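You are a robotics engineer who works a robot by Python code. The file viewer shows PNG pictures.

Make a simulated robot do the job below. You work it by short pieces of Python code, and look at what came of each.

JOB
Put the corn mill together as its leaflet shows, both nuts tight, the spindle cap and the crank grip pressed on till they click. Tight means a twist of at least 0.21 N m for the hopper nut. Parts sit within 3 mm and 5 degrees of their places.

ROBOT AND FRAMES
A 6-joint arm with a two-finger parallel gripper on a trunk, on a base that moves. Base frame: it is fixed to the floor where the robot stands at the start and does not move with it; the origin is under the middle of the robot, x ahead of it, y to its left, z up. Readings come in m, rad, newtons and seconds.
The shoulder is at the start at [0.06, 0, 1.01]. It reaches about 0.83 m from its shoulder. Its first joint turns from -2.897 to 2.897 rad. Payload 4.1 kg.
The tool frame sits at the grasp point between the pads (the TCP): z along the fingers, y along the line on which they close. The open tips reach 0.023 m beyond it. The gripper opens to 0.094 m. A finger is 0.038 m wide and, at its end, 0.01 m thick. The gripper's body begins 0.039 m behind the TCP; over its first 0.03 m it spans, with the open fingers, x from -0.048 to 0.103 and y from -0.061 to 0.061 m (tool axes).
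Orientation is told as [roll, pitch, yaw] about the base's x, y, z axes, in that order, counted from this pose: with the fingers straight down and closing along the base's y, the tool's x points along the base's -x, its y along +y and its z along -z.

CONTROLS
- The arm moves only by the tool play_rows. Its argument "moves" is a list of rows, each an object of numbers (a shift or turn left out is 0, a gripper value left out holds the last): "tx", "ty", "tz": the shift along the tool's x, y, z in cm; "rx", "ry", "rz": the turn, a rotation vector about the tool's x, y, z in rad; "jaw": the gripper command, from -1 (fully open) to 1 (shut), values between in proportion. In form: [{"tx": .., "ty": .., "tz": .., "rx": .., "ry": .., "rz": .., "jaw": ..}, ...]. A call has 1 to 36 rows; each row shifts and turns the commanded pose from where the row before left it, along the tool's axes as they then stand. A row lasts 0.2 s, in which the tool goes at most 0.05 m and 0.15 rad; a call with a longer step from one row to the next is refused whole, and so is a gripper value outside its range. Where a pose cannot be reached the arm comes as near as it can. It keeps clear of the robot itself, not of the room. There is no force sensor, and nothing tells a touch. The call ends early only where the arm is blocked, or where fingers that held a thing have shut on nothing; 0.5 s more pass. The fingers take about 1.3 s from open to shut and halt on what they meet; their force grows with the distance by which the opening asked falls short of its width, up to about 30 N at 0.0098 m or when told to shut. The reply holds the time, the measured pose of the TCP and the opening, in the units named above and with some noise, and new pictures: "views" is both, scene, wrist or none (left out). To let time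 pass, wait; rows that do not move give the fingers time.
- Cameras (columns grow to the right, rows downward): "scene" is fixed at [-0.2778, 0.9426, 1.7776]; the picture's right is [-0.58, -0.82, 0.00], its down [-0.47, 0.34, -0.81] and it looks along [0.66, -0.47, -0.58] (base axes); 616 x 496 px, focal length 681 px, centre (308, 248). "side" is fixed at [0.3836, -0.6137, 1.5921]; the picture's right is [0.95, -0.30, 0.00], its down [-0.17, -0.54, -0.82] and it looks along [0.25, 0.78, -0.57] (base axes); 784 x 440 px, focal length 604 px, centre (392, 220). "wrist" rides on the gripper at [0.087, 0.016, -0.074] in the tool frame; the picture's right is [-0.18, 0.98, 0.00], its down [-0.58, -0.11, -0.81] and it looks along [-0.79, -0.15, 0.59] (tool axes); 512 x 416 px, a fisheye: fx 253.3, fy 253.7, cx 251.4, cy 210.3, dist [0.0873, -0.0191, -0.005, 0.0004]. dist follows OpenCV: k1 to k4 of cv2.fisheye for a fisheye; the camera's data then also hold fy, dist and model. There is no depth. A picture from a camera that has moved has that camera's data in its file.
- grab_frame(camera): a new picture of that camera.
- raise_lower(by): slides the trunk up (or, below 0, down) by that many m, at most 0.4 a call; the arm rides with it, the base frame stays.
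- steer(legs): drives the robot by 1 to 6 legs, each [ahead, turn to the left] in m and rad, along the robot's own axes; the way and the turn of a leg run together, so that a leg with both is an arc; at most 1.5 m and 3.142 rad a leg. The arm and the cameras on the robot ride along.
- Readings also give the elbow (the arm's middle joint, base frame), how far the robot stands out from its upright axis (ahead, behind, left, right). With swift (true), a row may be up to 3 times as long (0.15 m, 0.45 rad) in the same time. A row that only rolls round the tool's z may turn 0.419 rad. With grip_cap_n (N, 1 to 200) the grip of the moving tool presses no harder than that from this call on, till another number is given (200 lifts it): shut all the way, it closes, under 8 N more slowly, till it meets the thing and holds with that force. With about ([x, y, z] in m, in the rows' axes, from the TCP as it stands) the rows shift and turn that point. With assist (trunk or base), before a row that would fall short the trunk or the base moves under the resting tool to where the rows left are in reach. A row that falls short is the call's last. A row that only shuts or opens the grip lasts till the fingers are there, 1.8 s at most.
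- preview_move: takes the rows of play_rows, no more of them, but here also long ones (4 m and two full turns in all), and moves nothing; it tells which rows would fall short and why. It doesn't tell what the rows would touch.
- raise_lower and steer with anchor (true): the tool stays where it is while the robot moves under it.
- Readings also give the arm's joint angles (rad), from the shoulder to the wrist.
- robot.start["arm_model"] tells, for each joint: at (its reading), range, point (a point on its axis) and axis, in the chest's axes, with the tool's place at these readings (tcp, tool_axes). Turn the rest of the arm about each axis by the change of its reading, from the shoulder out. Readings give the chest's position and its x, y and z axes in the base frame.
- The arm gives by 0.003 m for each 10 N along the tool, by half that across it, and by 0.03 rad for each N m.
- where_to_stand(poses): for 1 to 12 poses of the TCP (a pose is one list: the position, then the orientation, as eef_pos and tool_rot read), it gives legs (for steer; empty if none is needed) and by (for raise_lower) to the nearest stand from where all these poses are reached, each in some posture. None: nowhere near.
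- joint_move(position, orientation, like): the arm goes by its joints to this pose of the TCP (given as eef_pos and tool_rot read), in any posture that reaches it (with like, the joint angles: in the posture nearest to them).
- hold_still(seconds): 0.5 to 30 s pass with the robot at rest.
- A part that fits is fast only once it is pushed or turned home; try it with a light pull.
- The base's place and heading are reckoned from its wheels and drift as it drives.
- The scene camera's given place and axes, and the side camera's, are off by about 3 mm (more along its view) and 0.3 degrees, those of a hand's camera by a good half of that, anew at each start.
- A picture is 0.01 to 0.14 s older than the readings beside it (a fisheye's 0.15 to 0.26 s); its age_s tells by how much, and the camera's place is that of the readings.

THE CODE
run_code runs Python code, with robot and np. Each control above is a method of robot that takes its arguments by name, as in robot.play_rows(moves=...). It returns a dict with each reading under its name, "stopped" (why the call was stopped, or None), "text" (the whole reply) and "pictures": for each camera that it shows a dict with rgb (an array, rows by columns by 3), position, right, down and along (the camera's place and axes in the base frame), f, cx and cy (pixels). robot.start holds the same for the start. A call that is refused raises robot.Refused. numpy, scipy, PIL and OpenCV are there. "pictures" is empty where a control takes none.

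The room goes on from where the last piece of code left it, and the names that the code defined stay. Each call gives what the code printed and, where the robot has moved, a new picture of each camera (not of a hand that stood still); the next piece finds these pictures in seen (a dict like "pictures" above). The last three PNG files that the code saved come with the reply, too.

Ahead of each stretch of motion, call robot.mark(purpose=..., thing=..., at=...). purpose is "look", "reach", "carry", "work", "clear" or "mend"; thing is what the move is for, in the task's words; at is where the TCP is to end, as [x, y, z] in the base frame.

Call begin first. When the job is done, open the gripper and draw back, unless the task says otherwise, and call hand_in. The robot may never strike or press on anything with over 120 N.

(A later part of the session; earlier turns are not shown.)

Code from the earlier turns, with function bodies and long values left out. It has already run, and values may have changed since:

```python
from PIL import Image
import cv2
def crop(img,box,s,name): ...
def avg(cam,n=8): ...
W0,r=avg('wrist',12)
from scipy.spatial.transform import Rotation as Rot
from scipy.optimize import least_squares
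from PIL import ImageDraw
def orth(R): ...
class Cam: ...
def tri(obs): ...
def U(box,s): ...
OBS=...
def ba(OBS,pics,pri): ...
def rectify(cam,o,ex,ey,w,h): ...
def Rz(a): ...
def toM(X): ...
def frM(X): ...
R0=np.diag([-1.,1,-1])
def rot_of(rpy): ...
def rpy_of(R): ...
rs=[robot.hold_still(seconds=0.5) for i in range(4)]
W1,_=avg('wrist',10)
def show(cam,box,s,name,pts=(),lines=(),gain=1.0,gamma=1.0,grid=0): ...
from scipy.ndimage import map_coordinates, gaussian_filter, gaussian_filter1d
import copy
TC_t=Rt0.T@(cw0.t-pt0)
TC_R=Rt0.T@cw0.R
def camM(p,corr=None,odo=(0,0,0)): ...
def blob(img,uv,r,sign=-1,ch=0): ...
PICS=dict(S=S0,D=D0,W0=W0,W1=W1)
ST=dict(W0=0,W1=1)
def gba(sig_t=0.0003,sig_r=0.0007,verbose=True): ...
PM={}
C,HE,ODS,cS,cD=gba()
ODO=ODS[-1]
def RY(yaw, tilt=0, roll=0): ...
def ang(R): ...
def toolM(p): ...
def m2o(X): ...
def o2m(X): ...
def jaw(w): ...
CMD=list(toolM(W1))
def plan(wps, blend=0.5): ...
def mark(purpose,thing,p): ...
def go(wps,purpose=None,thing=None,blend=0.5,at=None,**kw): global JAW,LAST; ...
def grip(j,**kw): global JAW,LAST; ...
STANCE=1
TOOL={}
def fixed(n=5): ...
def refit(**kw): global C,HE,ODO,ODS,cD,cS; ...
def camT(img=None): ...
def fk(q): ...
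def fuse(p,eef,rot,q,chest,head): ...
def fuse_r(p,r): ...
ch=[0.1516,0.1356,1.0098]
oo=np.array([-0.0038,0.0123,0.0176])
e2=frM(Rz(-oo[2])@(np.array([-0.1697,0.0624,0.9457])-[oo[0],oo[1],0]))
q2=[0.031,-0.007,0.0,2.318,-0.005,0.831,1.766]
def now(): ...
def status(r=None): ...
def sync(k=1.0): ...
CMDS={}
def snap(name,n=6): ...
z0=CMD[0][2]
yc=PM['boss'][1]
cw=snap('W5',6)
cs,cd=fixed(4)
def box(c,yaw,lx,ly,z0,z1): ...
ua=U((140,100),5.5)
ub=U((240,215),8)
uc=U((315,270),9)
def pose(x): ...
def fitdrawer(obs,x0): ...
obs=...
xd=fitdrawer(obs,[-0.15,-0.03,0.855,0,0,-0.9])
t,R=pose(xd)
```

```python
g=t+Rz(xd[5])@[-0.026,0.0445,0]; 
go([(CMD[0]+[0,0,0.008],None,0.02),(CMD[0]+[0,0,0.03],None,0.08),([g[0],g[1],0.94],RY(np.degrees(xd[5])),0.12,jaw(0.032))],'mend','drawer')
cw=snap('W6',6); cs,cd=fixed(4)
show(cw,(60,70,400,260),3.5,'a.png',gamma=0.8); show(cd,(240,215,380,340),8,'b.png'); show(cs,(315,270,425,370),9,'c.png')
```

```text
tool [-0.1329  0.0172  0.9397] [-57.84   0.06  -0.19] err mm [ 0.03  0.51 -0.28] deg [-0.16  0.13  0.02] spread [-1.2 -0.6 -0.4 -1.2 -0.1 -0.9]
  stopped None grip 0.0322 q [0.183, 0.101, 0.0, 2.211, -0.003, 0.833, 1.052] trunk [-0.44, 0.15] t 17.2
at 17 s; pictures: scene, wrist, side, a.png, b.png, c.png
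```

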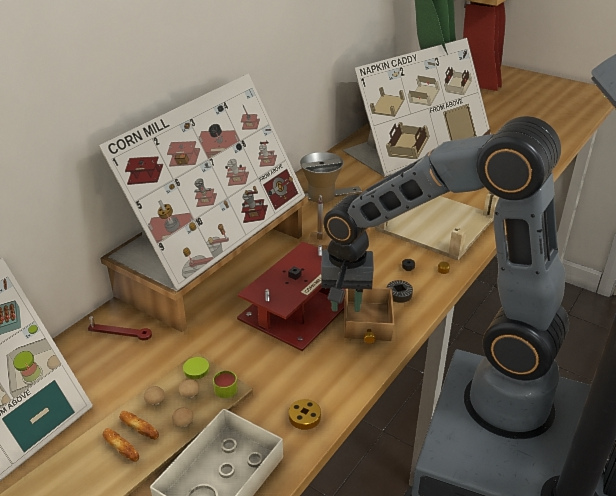

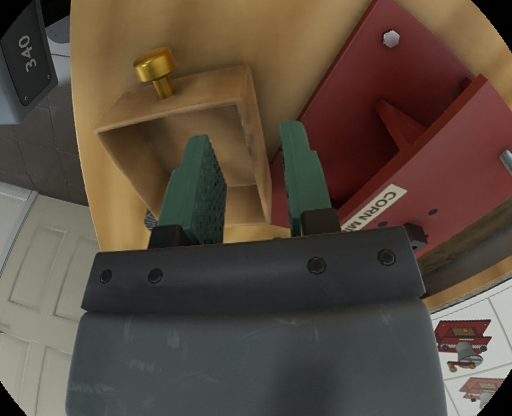

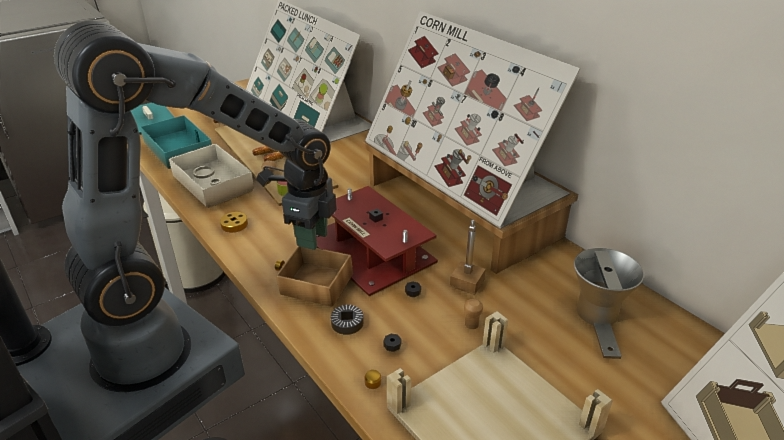

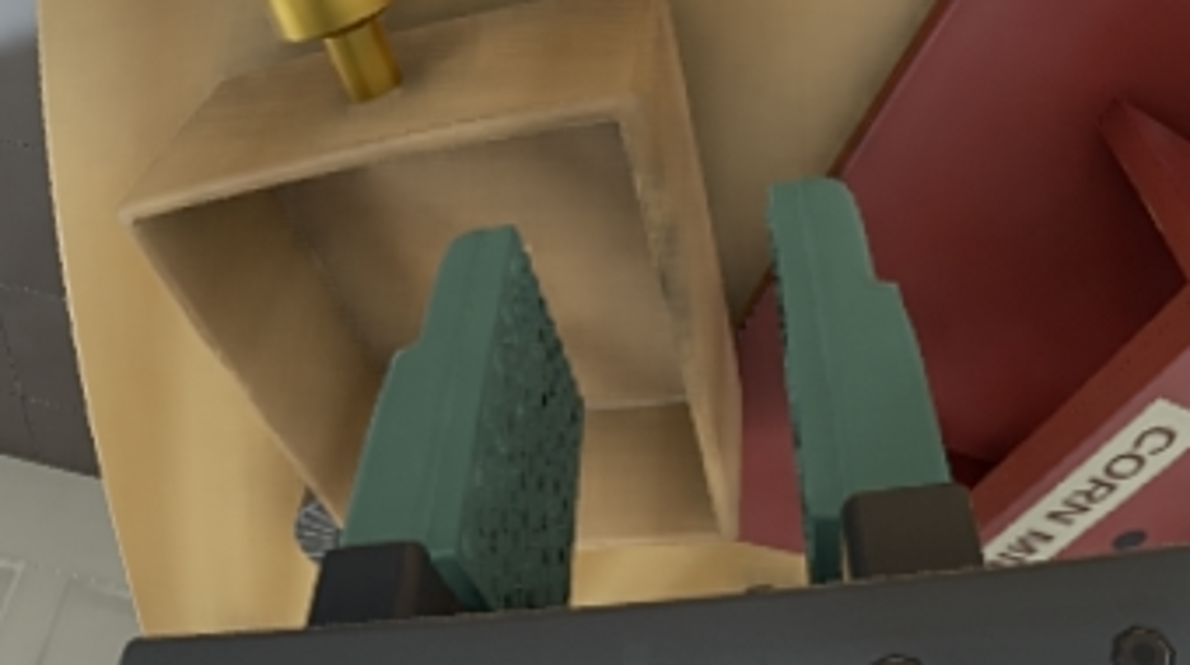

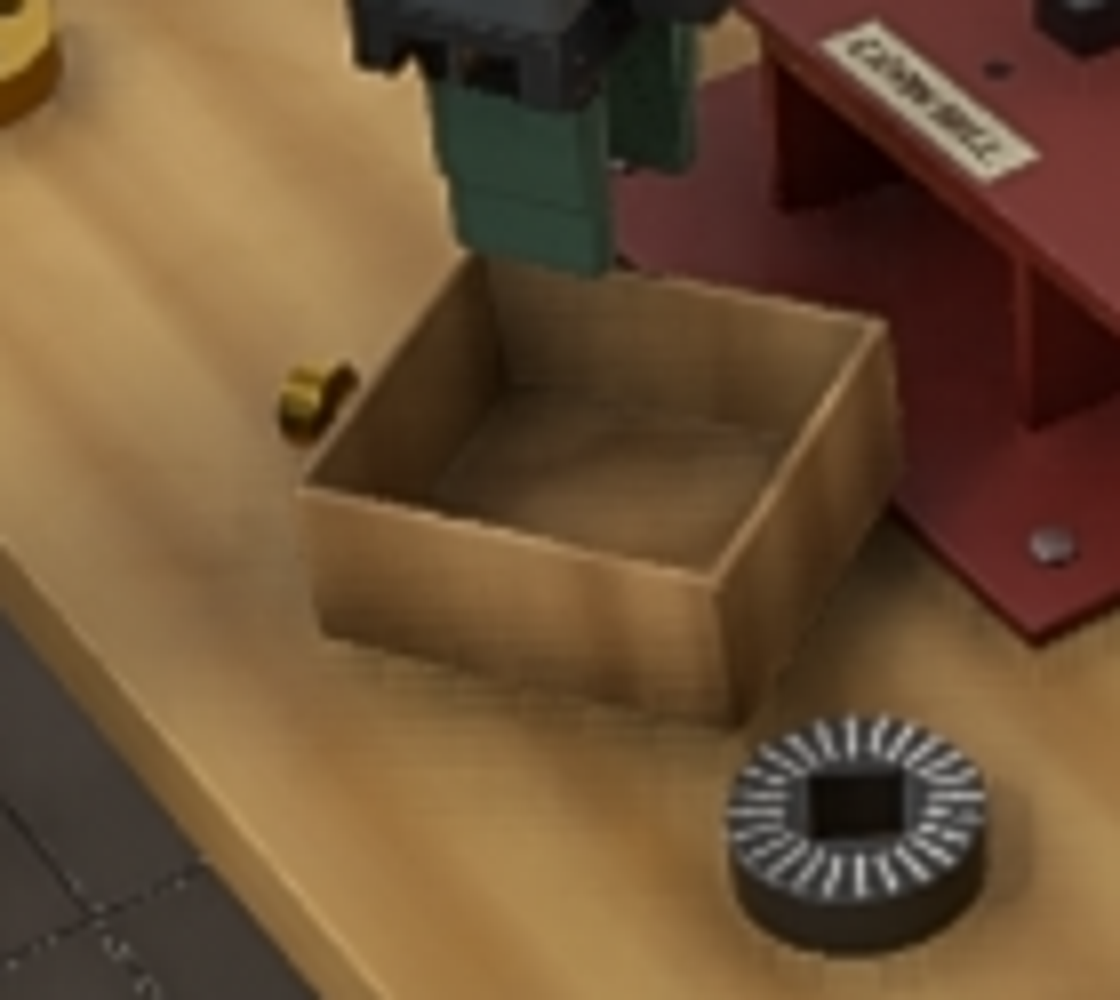

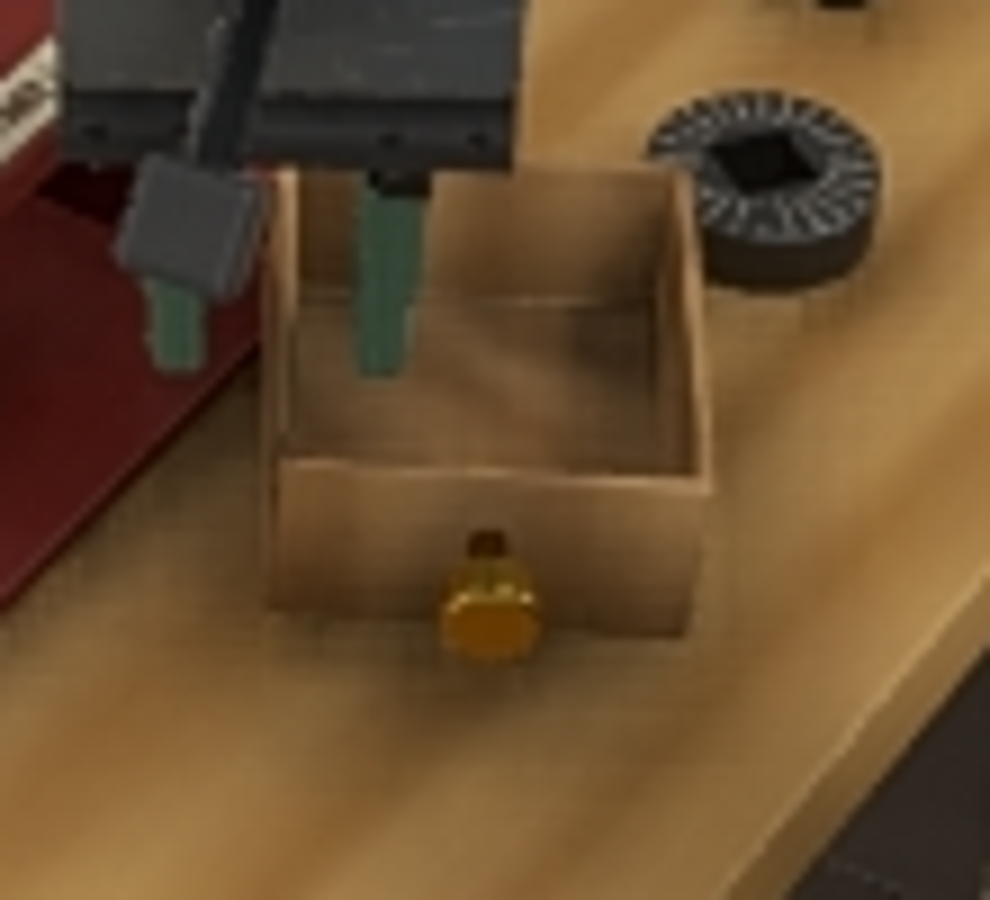

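```python
ua=U((60,70),3.5)
obs=[(cw,(-1,-1,0),ua(220,82)),(cw,(-1,-1,1),ua(118,215)),(cw,(-1,1,1),ua(635,104)),(cw,(1,1,1),ua(738,543)),
(cd,(-1,-1,1),ub(296,489)),(cd,(1,1,1),ub(887,321)),(cd,(1,-1,1),ub(718,584)),(cd,(-1,-1,0),ub(322,635)),(cd,(1,-1,0),ub(738,728)),(cd,(1,1,0),ub(904,468)),
(cs,(-1,1,0),uc(270,608)),(cs,(-1,-1,0),uc(685,637)),(cs,(-1,-1,1),uc(711,490)),(cs,(-1,1,1),uc(278,468)),(cs,(1,-1,1),uc(690,168))]
xd=fitdrawer(obs,xd[:6]); t,R=pose(xd); print(t+R@[-0.026,0.044,0.045])
```

```text
[-0.1544 -0.0304  0.8551] [  3.0908  -2.3573 -57.9151] [0.1039 0.0928 0.0459] [ 0.2  0.4 -1.4 -1.1 -0.2 -0.8 -1.9 -1.9  0.7 -0.3  0.9 -0.7  0.4 -0.3  1.8  0.1  1.   0.6  1.2 -0.5 -1.4 -1.2 -0.6 -1.  -0.5 -1.4 -0.4 -2.4 -0.6 -1.  -0.6
  1.4  0.9]
[-0.134   0.0153  0.9013]
at 17 s; pictures: none, as the robot has not moved
```

```python
g=t+R@[-0.025,0.044,0.035]; Rg=R@R0
go([(g+R@[0,0,0.035],Rg,0.08),(g,None,0.08)],'mend','drawer')
grip(1)
z1=0.8565+0.035
go([([g[0],g[1],z1+0.009],RY(-57.9),0.05),([-0.147,0.036,z1+0.009],RY(-30),0.1),([-0.147,0.0455,z1+0.006],RY(0),0.1)],'carry','drawer')
cw=snap('W7',6); cs,cd=fixed(4)
show(cw,(0,60,512,360),2.5,'a.png',gamma=0.8,pts=list(PM.values())); show(cd,(240,200,400,330),7,'b.png'); show(cs,(285,260,425,370),8,'c.png')
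```

```text
tool [-0.1337  0.0132  0.8919] [-58.04   2.07   2.81] err mm [-0.9  -1.22  0.49] deg [ 0.09  0.39 -0.14] spread [-0.4  0.8 -0.1  1.1  0.6 -0.1]
  stopped None grip 0.0322 q [0.194, 0.183, 0.0, 2.29, -0.01, 0.607, 1.051] trunk [-0.44, 0.15] t 18.6
tool [-0.1333  0.0136  0.8919] [-57.98   2.11   2.88] err mm [-0.51 -0.83  0.49] deg [ 0.09  0.31 -0.07] spread [-0.4  0.7 -0.1  0.9  0.6 -0.1]
  stopped None grip 0.0037 q [0.192, 0.183, 0.0, 2.29, -0.012, 0.606, 1.052] trunk [-0.44, 0.15] t 19.8
tool [-0.1474  0.0454  0.8975] [-0.14 -0.05  0.21] err mm [-0.36 -0.13 -0.02] deg [ 0.21  0.05 -0.14] spread [-0.8 -1.   0.8  0.8  0.   0.2]
  stopped None grip 0.0035 q [0.101, 0.166, 0.0, 2.288, 0.007, 0.688, 0.119] trunk [-0.44, 0.15] t 22.5
at 22 s; pictures: scene, wrist, side, a.png, b.png, c.png
```

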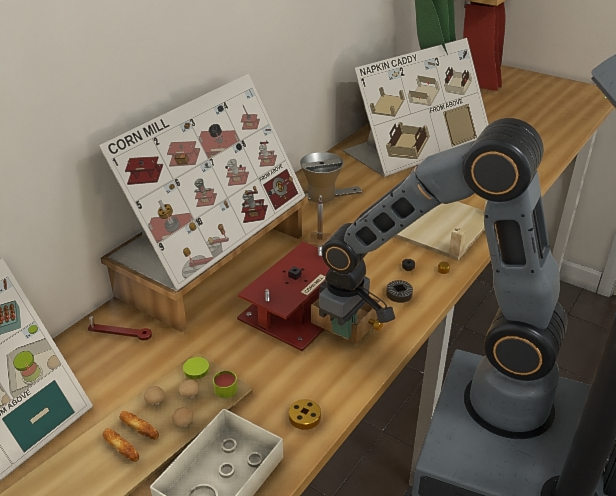

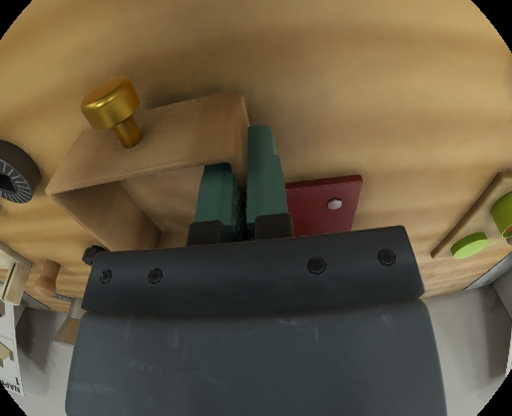

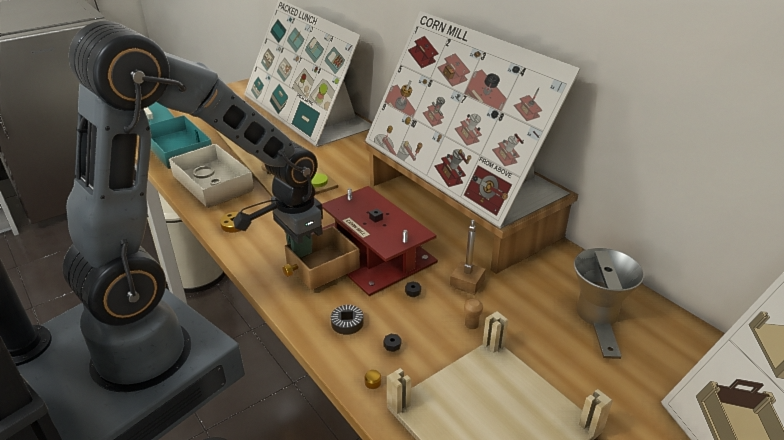

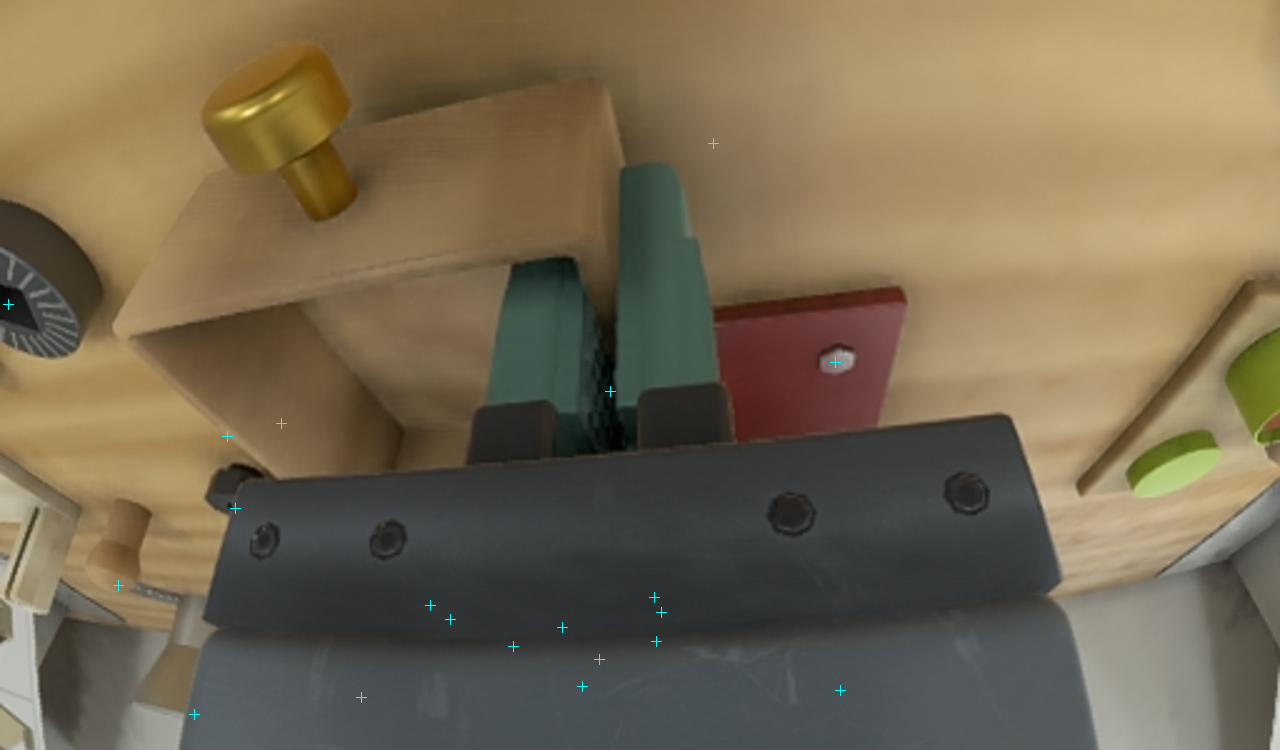

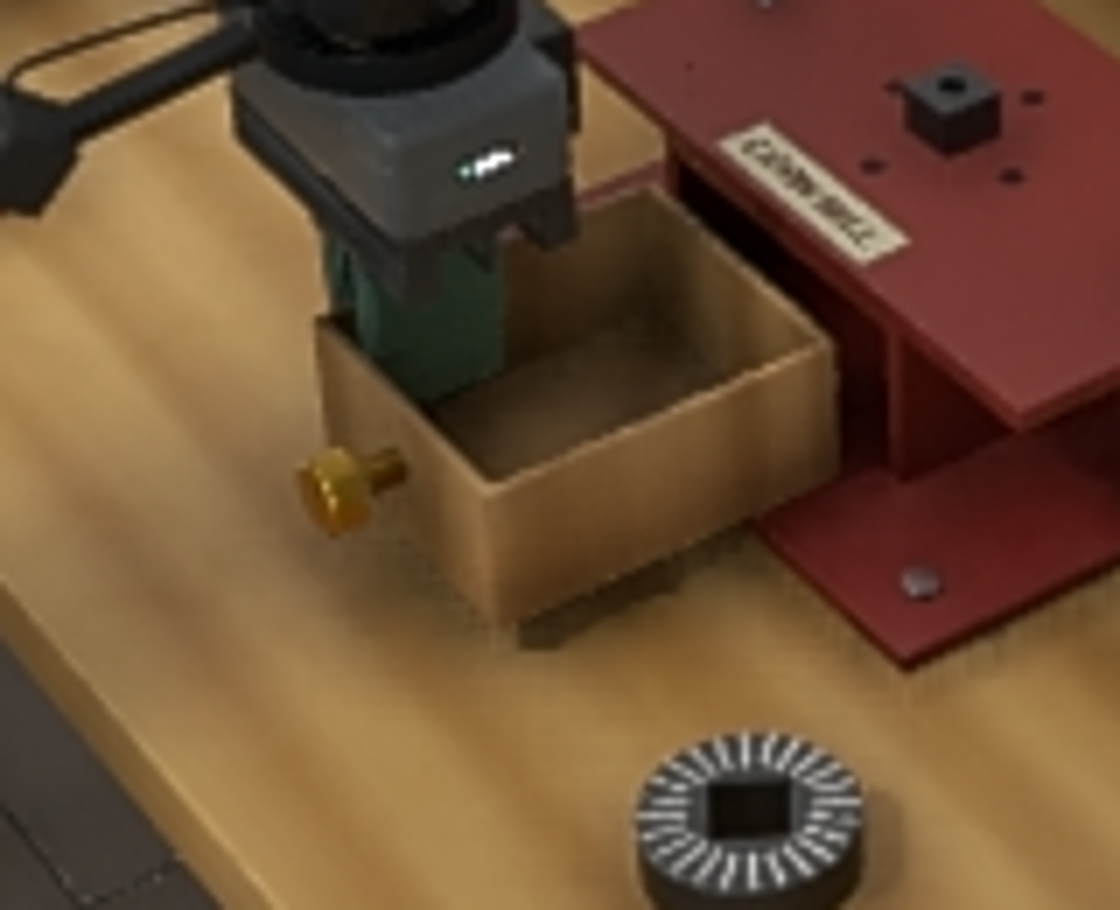

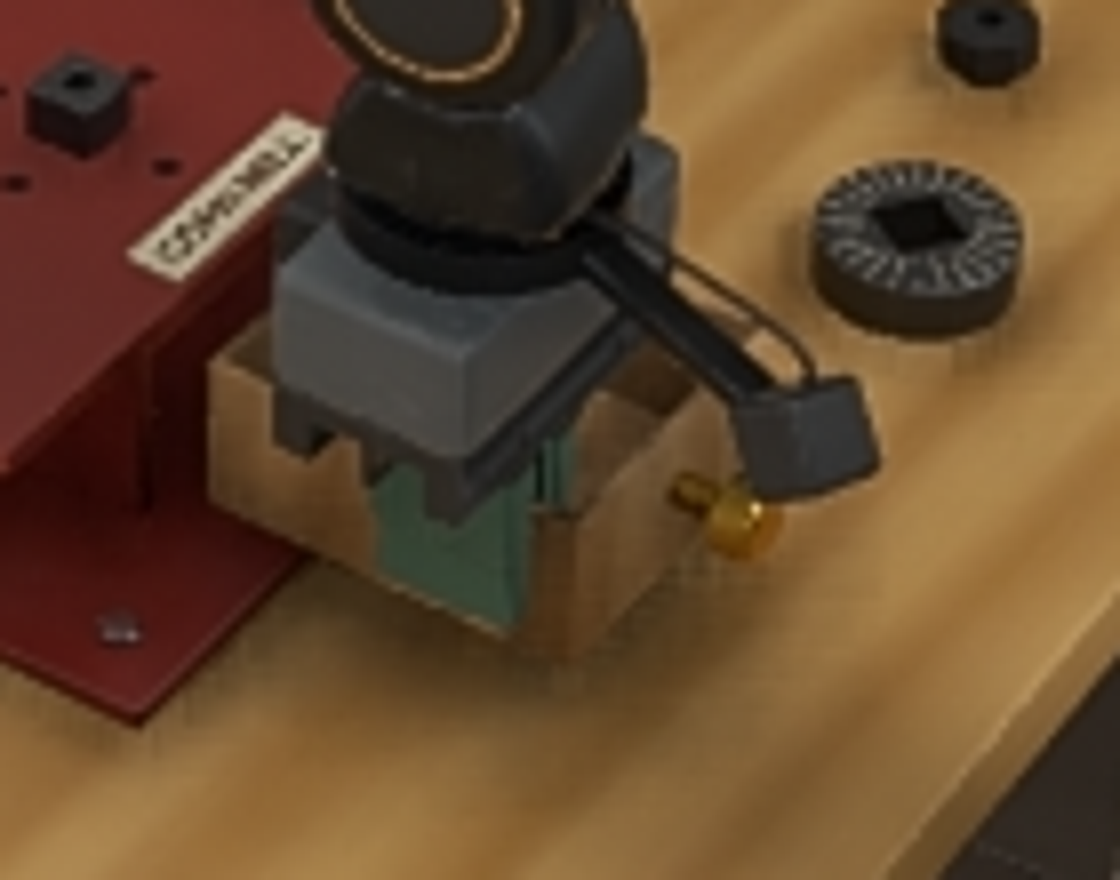

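```python
ua=U((0,60),2.5);ub=U((240,200),7);uc=U((285,260),8)
obs=[(cw,(-1,-1,0),ua(210,175)),(cw,(-1,-1,1),ua(113,330)),(cw,(-1,1,1),ua(583,245)),(cw,(-1,1,0),ua(603,78)),
(cd,(-1,-1,1),ub(490,492)),(cd,(1,1,1),ub(652,184)),(cd,(1,-1,1),ub(836,343)),(cd,(-1,-1,0),ub(497,630)),(cd,(1,-1,0),ub(839,473)),(cd,(-1,1,1),ub(314,318)),
(cs,(-1,1,0),uc(568,668)),(cs,(1,1,0),uc(210,505)),(cs,(1,1,1),uc(207,360)),(cs,(-1,1,1),uc(580,520))]
xd=fitdrawer(obs,[-0.12,0,0.86,0,0,0])
print('slot',cd.onz(np.array([ub(889,472),ub(903,483)]),0.8565),cs.onz(np.array([uc(140,516),uc(153,507)]),0.8565))
```

```text
[-0.125   0.0016  0.8618] [1.2705 0.6068 0.1675] [0.107  0.0916 0.0454] [-0.   0.   0.6 -0.   0.6  0.2 -0.8  0.1 -0.4  0.8 -0.4 -0.6 -0.1  0.2  0.1  0.2 -0.2  0.4 -0.5 -0.1  0.9 -0.3  0.1 -0.5  0.6 -0.1  0.3  0.2  1.   0.8  0.7]
slot [[-0.0567 -0.0474  0.8565]
 [-0.0564 -0.0536  0.8565]] [[-0.0566  0.0571  0.8565]
 [-0.0573  0.0524  0.8565]]
at 22 s; pictures: none, as the robot has not moved
```

```python
go([([-0.135,0.046,0.8942],RY(0,0,-0.8),0.05),([-0.0805,0.046,0.8935],None,0.07),([-0.0805,0.046,0.8915],None,0.02)],'carry','drawer')
mark('clear','drawer',CMD[0]); grip(jaw(0.02))
go([([-0.081,0.046,0.936],None,0.1),([-0.12,0.03,0.94],RY(0),0.15),([-0.170,0.002,0.932],RY(0),0.15,jaw(0.001)),([-0.170,0.002,0.893],None,0.1)],'reach','drawer knob')
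cw=snap('W8',4); cs,cd=fixed(4)
show(cw,(0,60,512,360),2.5,'a.png',gamma=0.8,pts=list(PM.values())); show(cd,(260,190,440,320),6.5,'b.png',gamma=0.8); show(cs,(235,240,405,370),7,'c.png',gamma=0.8)
```

```text
tool [-0.081   0.0461  0.894 ] [-0.26  0.16 -0.69] err mm [-0.53  0.06  2.47] deg [ 0.11 -0.16 -0.26] spread [-1.8  0.3 -0.9  0.  -0.8 -0.8]
  stopped None grip 0.0035 q [0.112, 0.342, 0.0, 2.049, -0.017, 0.75, 0.129] trunk [-0.44, 0.15] t 24.4
tool [-0.081   0.0451  0.8913] [-0.26  0.14 -0.66] err mm [-0.5  -0.86 -0.22] deg [ 0.14 -0.14 -0.26] spread [-2.6  0.  -0.4 -1.  -0.5 -0.7]
  stopped None grip 0.0192 q [0.113, 0.346, 0.0, 2.053, -0.017, 0.744, 0.126] trunk [-0.44, 0.15] t 25.4
tool [-0.1719  0.0004  0.892 ] [-0.2  -0.07 -0.25] err mm [-1.86 -1.63 -1.04] deg [-0.25  0.07 -0.2 ] spread [-1.1 -1.4 -0.9  1.2 -1.8  0.7]
  stopped None grip 0.0 q [0.236, 0.11, 0.0, 2.384, -0.007, 0.648, -0.003] trunk [-0.44, 0.15] t 27.9
at 28 s; pictures: scene, wrist, side, a.png, b.png, c.png
```

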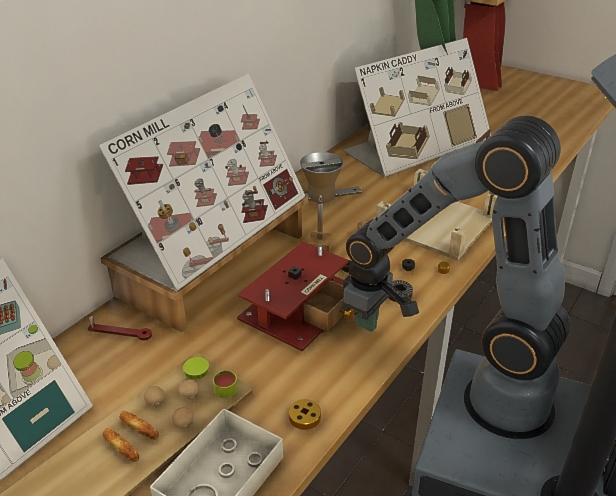

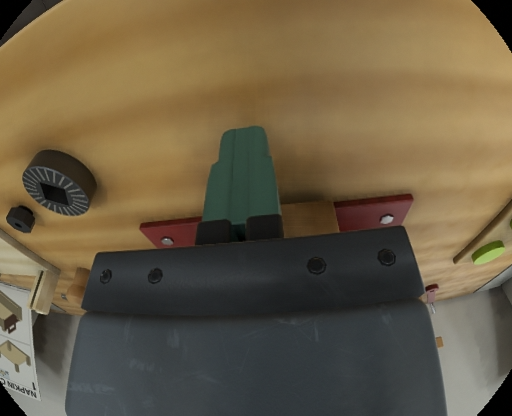

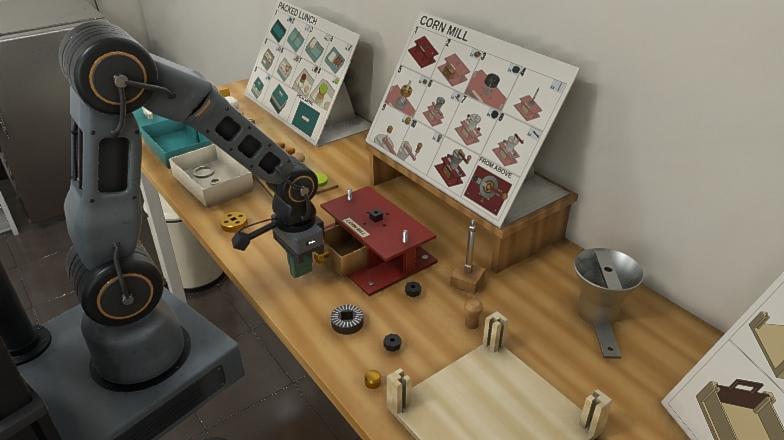

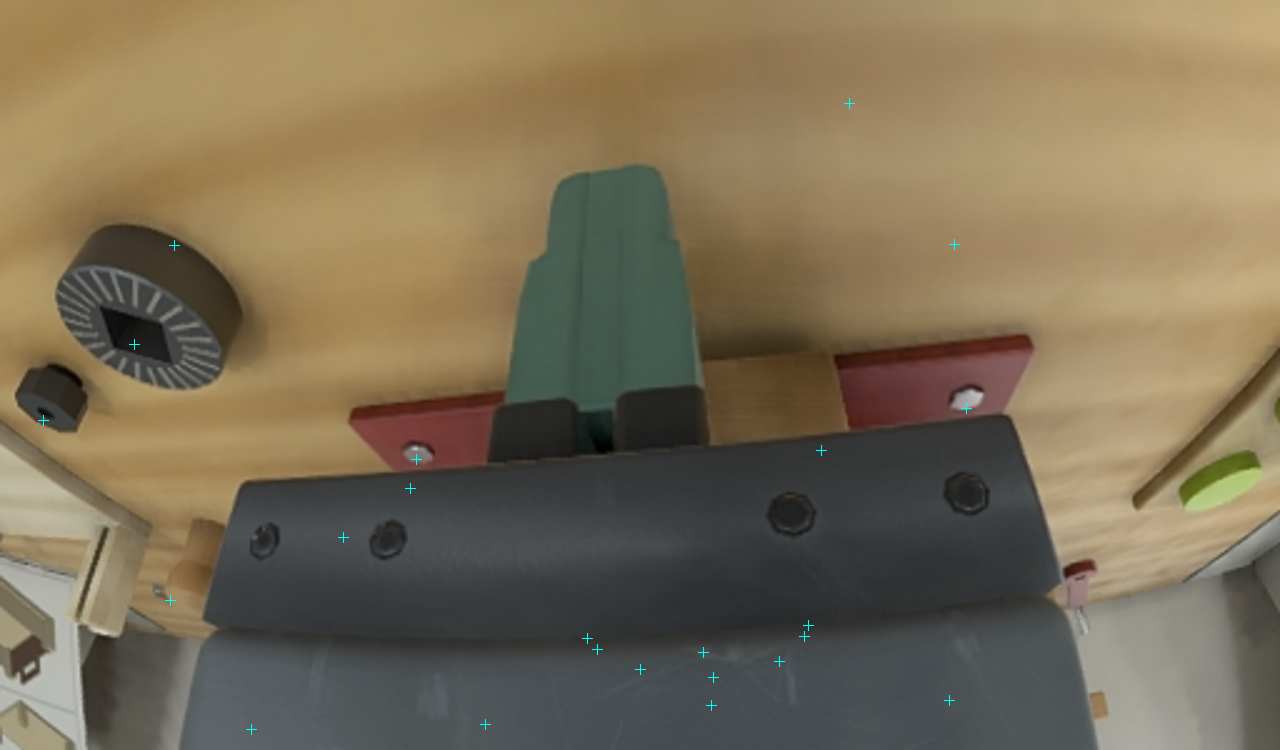

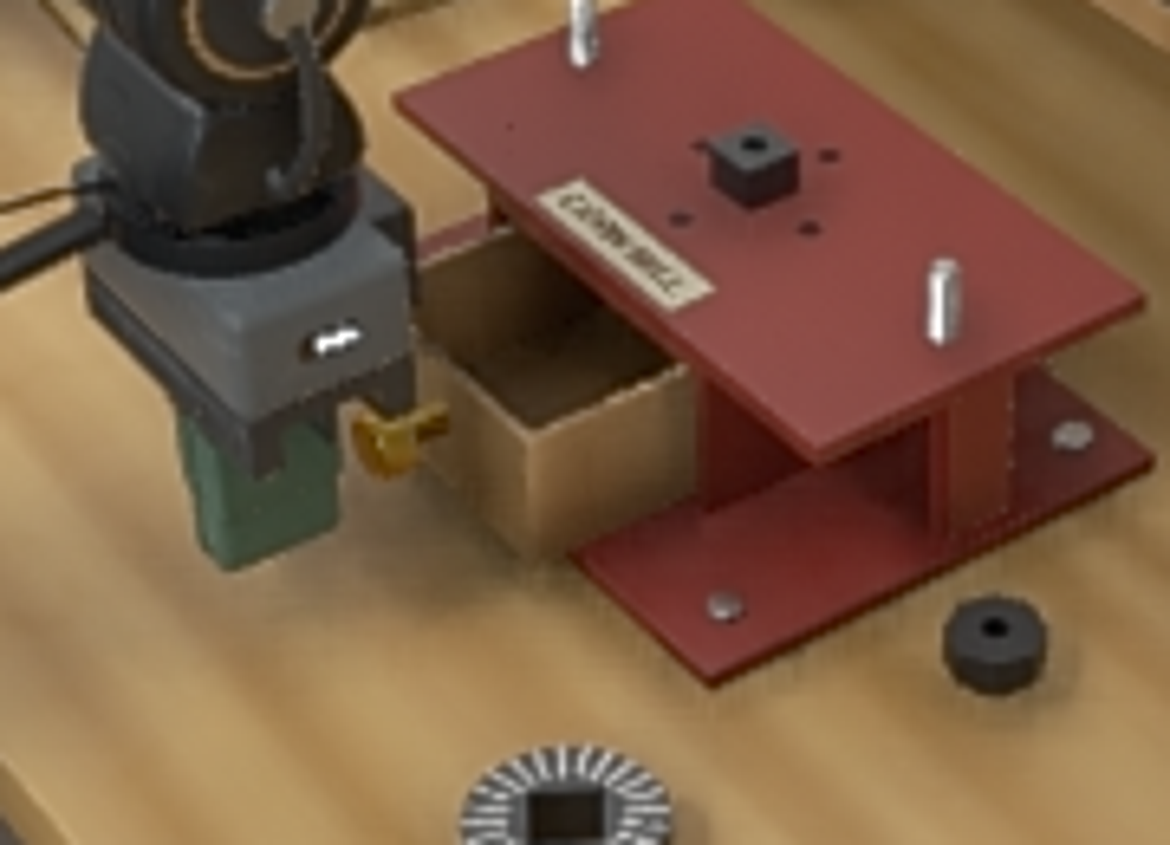

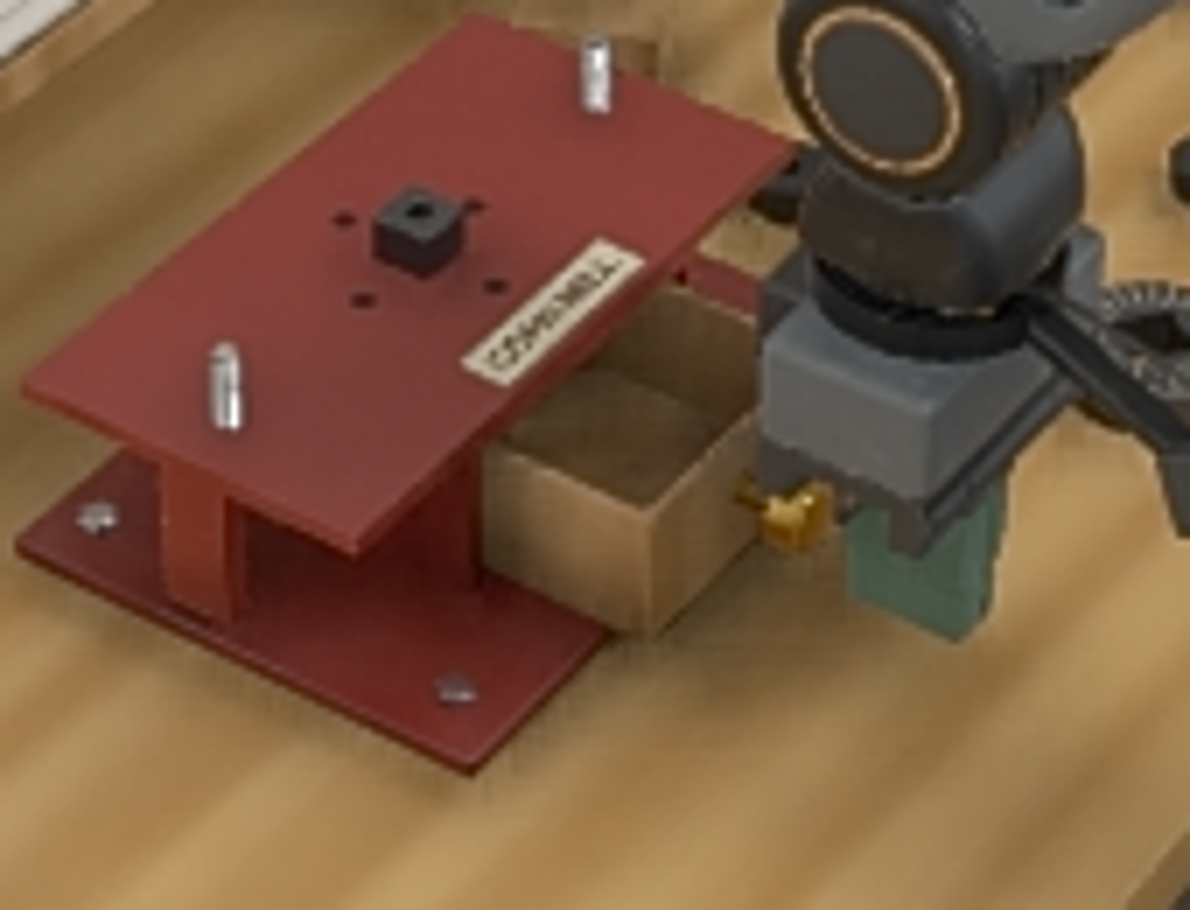

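```python
def scr(c): return [ (blob(c.img,c.proj(PM[n])+[0,-2],8,1,2)-c.proj(PM[n])).round(2) for n in ['sc_fp']], blob(c.img,[387,219],8,1,2)
print(scr(C['W8']))
cw=snap('W8b',4); print(scr(cw))
LAST=robot.hold_still(seconds=0.5); status(LAST)
cw=snap('W8c',4); print(scr(cw))
print(scr(C['W7'])[0],scr(C['W6'])[0],scr(C['W5'])[0],scr(C['W2'])[0])
ub=U((260,190),6.5);uc=U((235,240),7)
obs=[(cd,(-1,-1,1),ub(532,436)),(cd,(-1,-1,0),ub(535,563)),(cs,(-1,1,0),uc(645,640)),(cs,(-1,1,1),uc(648,514))]
for c_,k,uv in obs: print(c_.onz(uv,0.8565+0.0452*k[2]))
print('knob',tri([(cd,ub(374,447)),(cs,uc(812,522))]))
```

```text
([array([ 0.96, -3.32])], array([387.7478, 219.8829]))
([array([ 0.96, -3.32])], array([387.7451, 219.8846]))
tool [-0.1719  0.0004  0.8921] [-0.2  -0.09 -0.25] err mm [-1.92 -1.65 -0.89] deg [-0.25  0.09 -0.2 ] spread [-1.2 -1.4 -0.8  1.  -1.9  0.5]
  stopped None grip 0.0 q [0.236, 0.11, 0.0, 2.384, -0.007, 0.649, -0.003] trunk [-0.44, 0.15] t 28.4
([array([ 1.63, -0.28])], array([388.3735, 222.8434]))
[array([ 1.99, -0.75])] [array([4.62, 3.4 ])] [array([ 2.93, -1.88])] [array([-1.98, -0.94])]
[-0.1072 -0.0408  0.9017]
[-0.1094 -0.0417  0.8565]
[-0.1087  0.0458  0.8565]
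[-0.1077  0.0438  0.9017]
knob (array([-0.1354,  0.002 ,  0.8835]), array([-0.2641,  0.2739, -0.2858, -0.2849]))
at 28 s; pictures: scene, wrist, side
```

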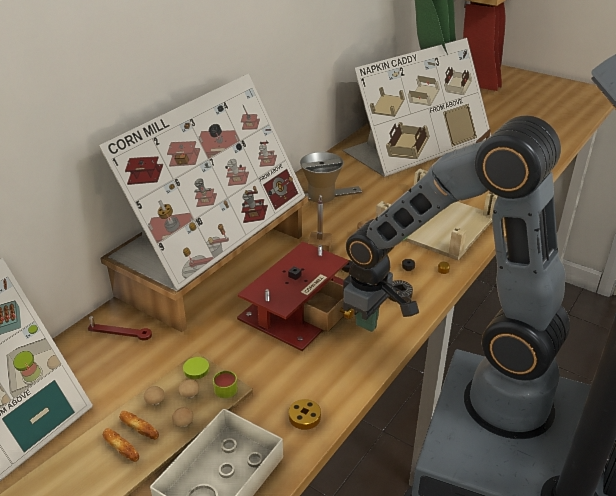

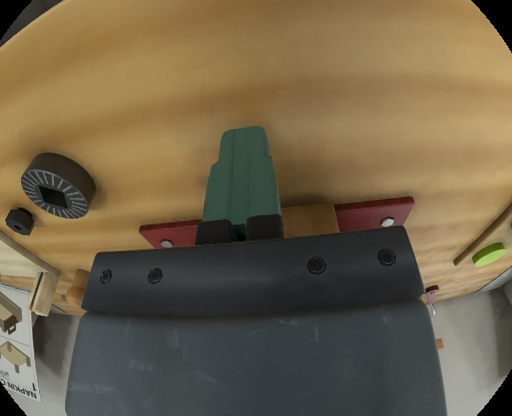

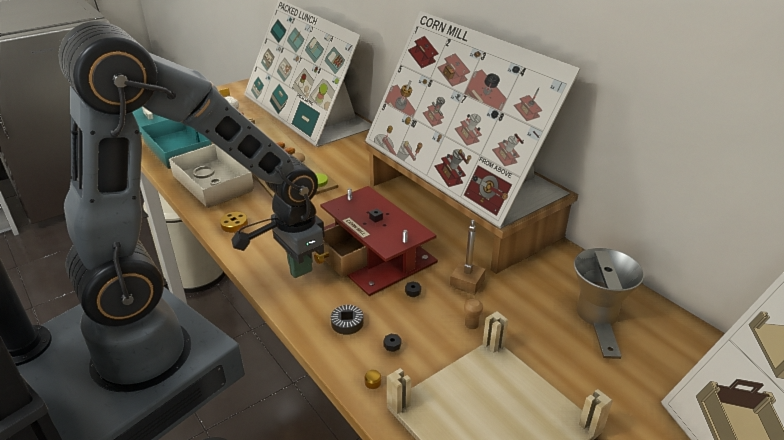

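```python
def snap(name,n=6,wait=True):
    global LAST
    if wait: LAST=robot.hold_still(seconds=0.5)
    p,_=avg('wrist',n); p.pop('all'); p=fuse_r(p,LAST); PICS[name]=p; ST[name]=STANCE; C[name]=camM(p,HE,ODO); TOOL[name]=toolM(p); CMDS[name]=list(CMD); status(); return C[name]
go([([-0.108,0.0025,0.894],None,0.06),([-0.096,0.0025,0.894],None,0.025)],'work','drawer')
cw=snap('W9',4); cs,cd=fixed(4)
show(cd,(260,190,440,320),6.5,'b.png',gamma=0.7,lines=box([0.0015,0.002],0,0.106,0.09,0.8565,0.9015)[9:11]); show(cs,(235,240,405,370),7,'c.png',gamma=0.7)
```

```text
tool [-0.1006  0.0016  0.8919] [-0.29 -0.41 -0.27] err mm [-4.65 -0.91 -2.06] deg [-0.27  0.41 -0.29] spread [-1.9  0.1 -0.7  0.2 -0.7 -0.2]
  stopped None grip 0.0 q [0.227, 0.297, 0.0, 2.124, -0.007, 0.728, 0.007] trunk [-0.44, 0.15] t 30.8
tool [-0.1006  0.0016  0.8919] [-0.36 -0.42 -0.26] err mm [-4.61 -0.87 -2.08] deg [-0.26  0.42 -0.36] spread [-1.9  0.1 -0.7  0.3 -0.8 -0.3]
at 31 s; pictures: scene, wrist, side, b.png, c.png
```

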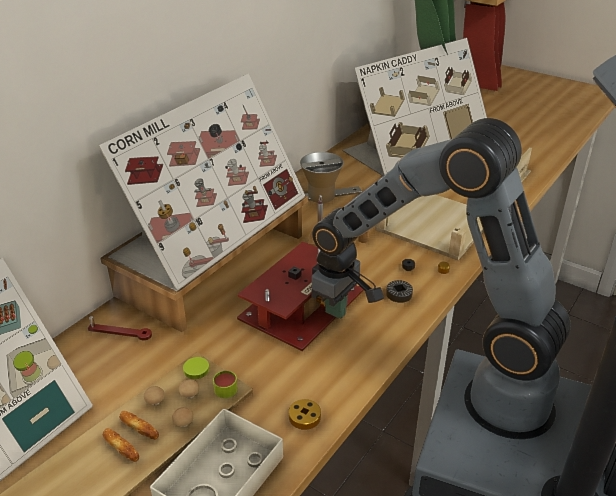

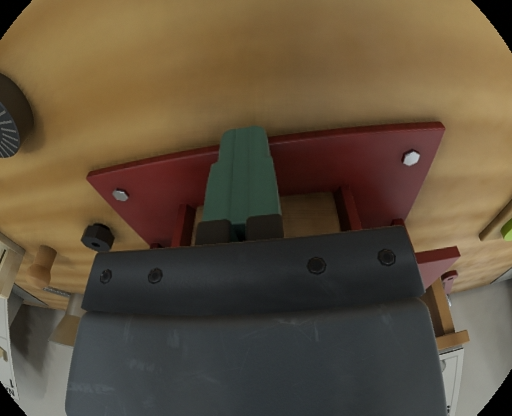

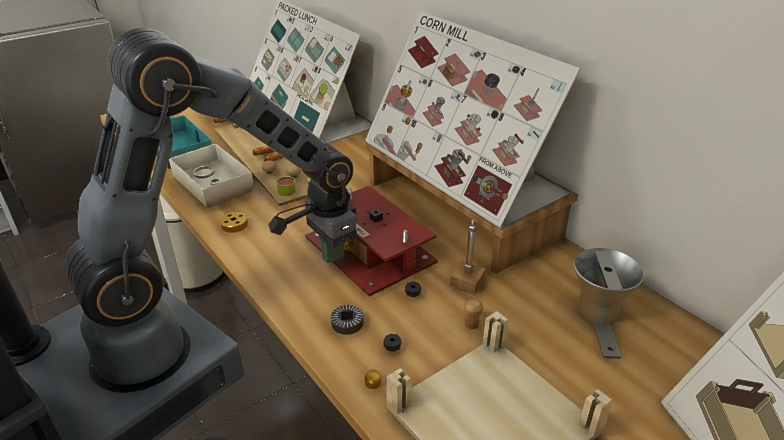

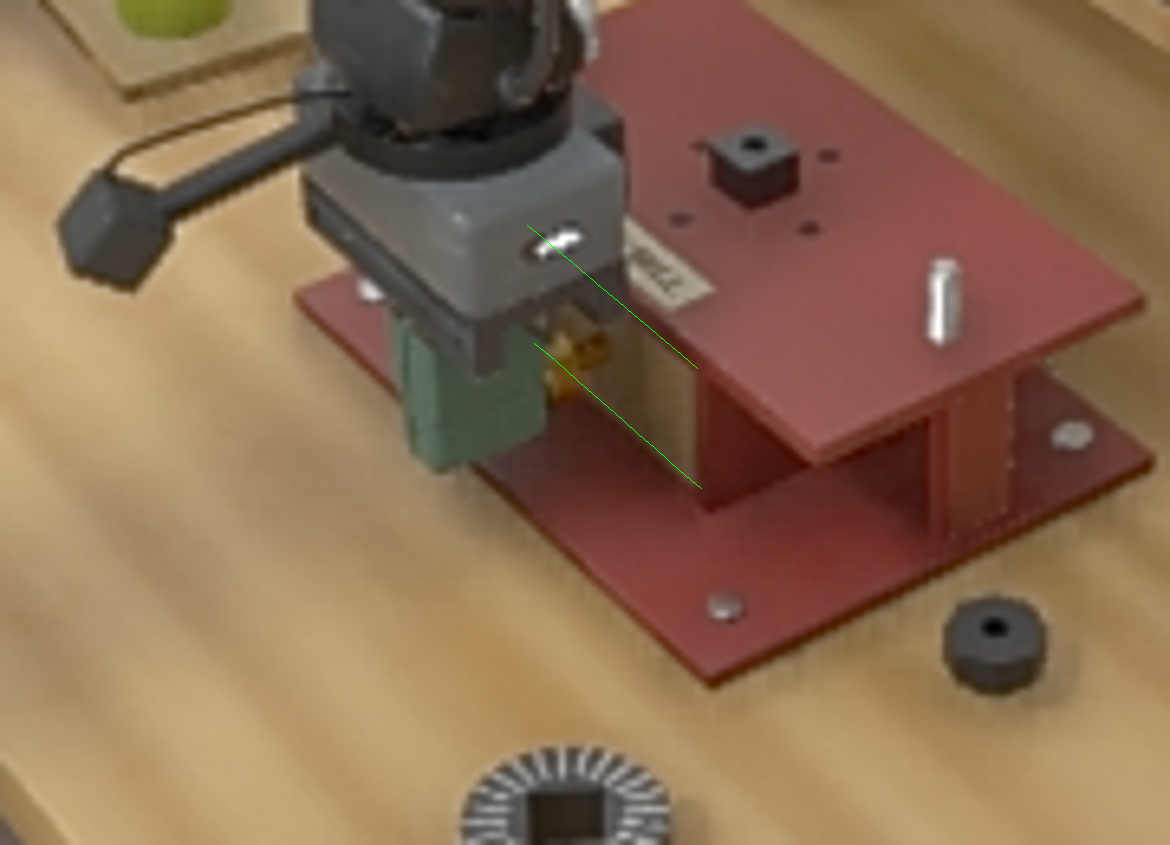

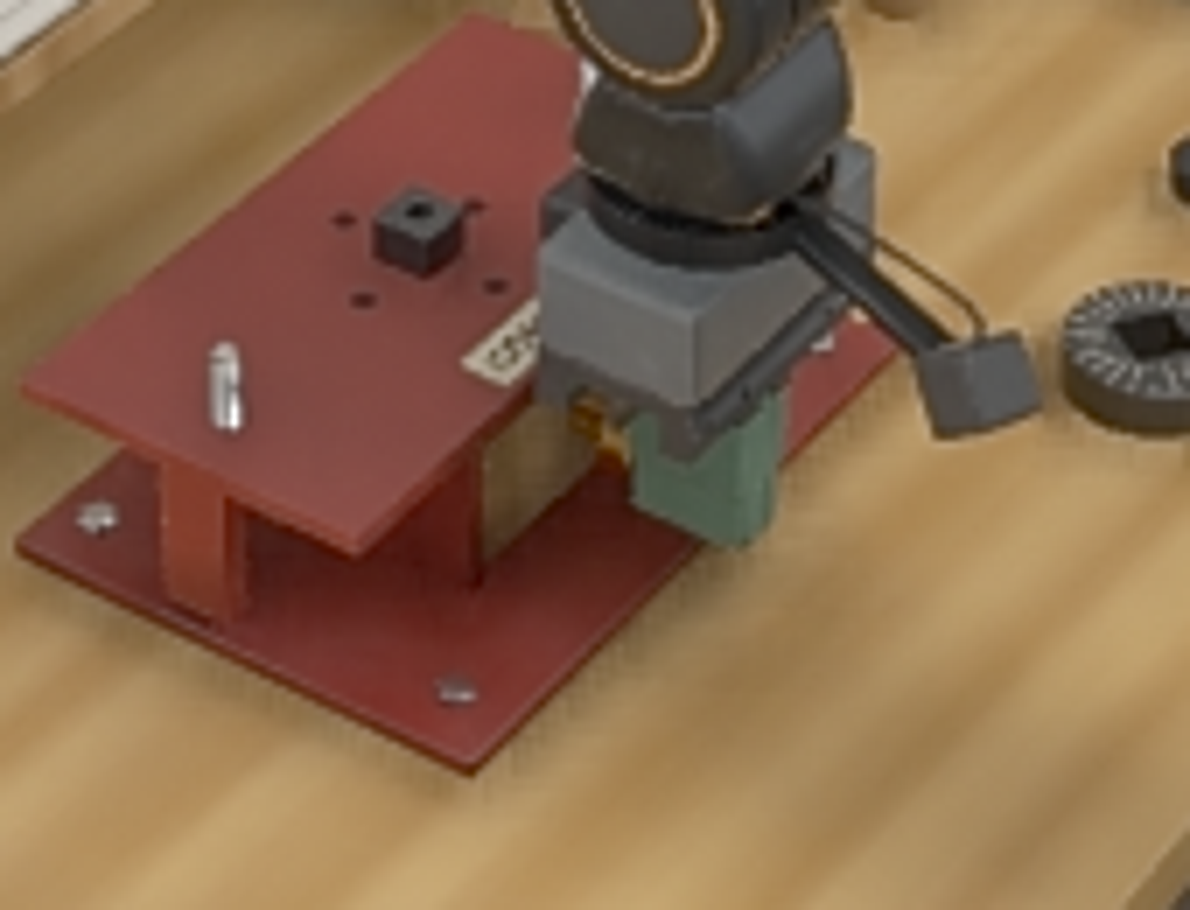

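```python
def seg(a,b,n=12,m=0.1): a=np.array(a,float);b=np.array(b,float); return a+(b-a)*np.linspace(m,1-m,n)[:,None]
def circ(c,r,a0=0,a1=360,n=36,R=np.eye(3)):
    a=np.radians(np.linspace(a0,a1,n)); return np.array(c)+(r*np.c_[np.cos(a),np.sin(a),0*a])@R.T
def edges(cam,L,k=3,thr=4,mask=None):
    uv=cam.proj(L); tg=np.gradient(uv,axis=0); tg/=np.linalg.norm(tg,axis=1,keepdims=True)+1e-12; nm=np.c_[-tg[:,1],tg[:,0]]
    s=np.arange(-k-1.5,k+1.51,0.1); prof=0
    if not hasattr(cam,'sm'): cam.sm=gaussian_filter(cam.img.astype(float),(0.5,0.5,0))
    for o in (-0.7,0,0.7):
        q=uv[:,None]+nm[:,None]*s[None,:,None]+o*tg[:,None]-0.5
        prof=prof+np.stack([map_coordinates(cam.sm[...,c],[q[...,1],q[...,0]],order=1,mode='nearest') for c in range(3)],-1)/3
    g=np.linalg.norm(gaussian_filter1d(prof,5,axis=1,order=1),axis=-1)*10; gi=g[:,15:-15]; i=gi.argmax(1); m=gi.max(1)
    pt=uv+nm*s[15:-15][i][:,None]; H,Wd=cam.img.shape[:2]
    ok=(m>thr)&(i>0)&(i<gi.shape[1]-1)&(uv[:,0]>3)&(uv[:,1]>3)&(uv[:,0]<Wd-3)&(uv[:,1]<H-3)
    if mask is not None: ok&=~mask[np.clip(uv[:,1].astype(int),0,H-1),np.clip(uv[:,0].astype(int),0,Wd-1)]
    return pt,nm,ok
BODY=np.zeros((416,512),np.uint8); cv2.fillPoly(BODY,[np.array([[95,251],[250,239],[405,225],[426,295],[448,416],[63,416],[66,390],[80,308]])],1)
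yy,xx=np.mgrid[0:416,0:512]; BODY[np.hypot(xx-251.9,yy-210.8)>296]=1
def gmask(cam,d=3):
    if cam.d is None: return None
    if not hasattr(cam,'mk'):
        im=cam.img; g=((im[...,1]>im[...,0]*1.2+2)&(im[...,2]>im[...,0]*0.9)).astype(np.uint8); g=cv2.morphologyEx(g,cv2.MORPH_OPEN,np.ones((3,3))); g[:105]=0
        for x in range(512):
            if g[185:240,x].any():
                y=np.nonzero(g[:240,x])[0][-1]; g[max(y-5,196):262,max(x-8,0):x+12]=1
        cam.mk=cv2.dilate(g|BODY,np.ones((2*d+1,2*d+1)))>0
    return cam.mk
def efit(model,x0,sig,ks=(4,2.5,1.5),thr=4,extra=None,vis=None,xs=None):
    # model(x)-> list of (cam, polyline); the cams may depend on x but keep .img
    x=np.array(x0,float); x0=x.copy(); sig=np.array(sig,float)
    for k in ks:
        E=[edges(c,L,k,thr,gmask(c)) for c,L in model(x)]
        def f(x):
            r=[(((c.proj(L)-pt)*nm).sum(1))[ok]/0.4 for (c,L),(pt,nm,ok) in zip(model(x),E)]
            r=np.concatenate(r); r=np.sign(r)*np.sqrt(np.log1p(r**2))
            return np.concatenate([r,(x-x0)/sig]+([extra(x)] if extra else []))
        s=least_squares(f,x,x_scale=sig); x=s.x
    n=sum(e[2].sum() for e in E); sd=np.sqrt(np.diag(np.linalg.inv(s.jac.T@s.jac)))
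    efit.info=dict(n=n,rms=0.4*np.sqrt(np.mean(s.fun[:n]**2)),sd=sd,E=E,M=model(x))
    return x
def eshow(cam,box,s,name,gamma=0.7):
    M=[(c,L,e) for (c,L),e in zip(efit.info['M'],efit.info['E']) if c.img is cam.img]
    img=np.clip(255*(np.clip(cam.img,0,255)/255.)**gamma,0,255).astype(np.uint8)
    if box is None:
        uv=np.concatenate([c.proj(L) for c,L,e in M]); box=(*np.maximum(uv.min(0)-12,0).astype(int),*np.minimum(uv.max(0)+12,cam.img.shape[1::-1]).astype(int)); s=min(1000/max(box[2]-box[0],box[3]-box[1]),16)
    im=Image.fromarray(img).crop(box); im=im.resize((int(im.width*s),int(im.height*s)),Image.BICUBIC); d=ImageDraw.Draw(im); o=np.array(box[:2])
    for c,L,(pt,nm,ok) in M:
        d.line([tuple(p) for p in (c.proj(L)-o)*s],fill=(0,255,0))
        for u,v in (pt[ok]-o)*s: d.ellipse([u-1.5,v-1.5,u+1.5,v+1.5],fill=(0,120,255))
    im.save(name)
def moved(cam,x):
    edges(cam,np.array([[0,0,0.9],[0,0.01,0.9]])) if not hasattr(cam,'sm') else None; gmask(cam)
    c=copy.copy(cam); c.t=cam.t+x[:3]; c.R=Rot.from_rotvec(x[3:6]).as_matrix()@cam.R; return c
show(cw,(80,110,470,270),3.4,'a.png',gamma=0.6,pts=[PM['sc_fp'],PM['sc_fm']],lines=[seg([-0.0515,-0.043,0.8565],[-0.0515,0.047,0.8565],m=0),(seg([-0.0575,-0.054,0.8565],[-0.0575,0.058,0.8565],m=0),1)])
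show(cw,(270,170,370,240),12,'b.png',gamma=0.6,lines=[seg([-0.0515,-0.043,0.8565],[-0.0515,0.047,0.8565],m=0),(seg([-0.0575,-0.054,0.8565],[-0.0575,0.058,0.8565],m=0),1)])
show(cw,(150,180,250,250),12,'c.png',gamma=0.6,lines=[seg([-0.0515,-0.043,0.8565],[-0.0515,0.047,0.8565],m=0),(seg([-0.0575,-0.054,0.8565],[-0.0575,0.058,0.8565],m=0),1)])
```

```text
at 31 s; pictures: a.png, b.png, c.png
```

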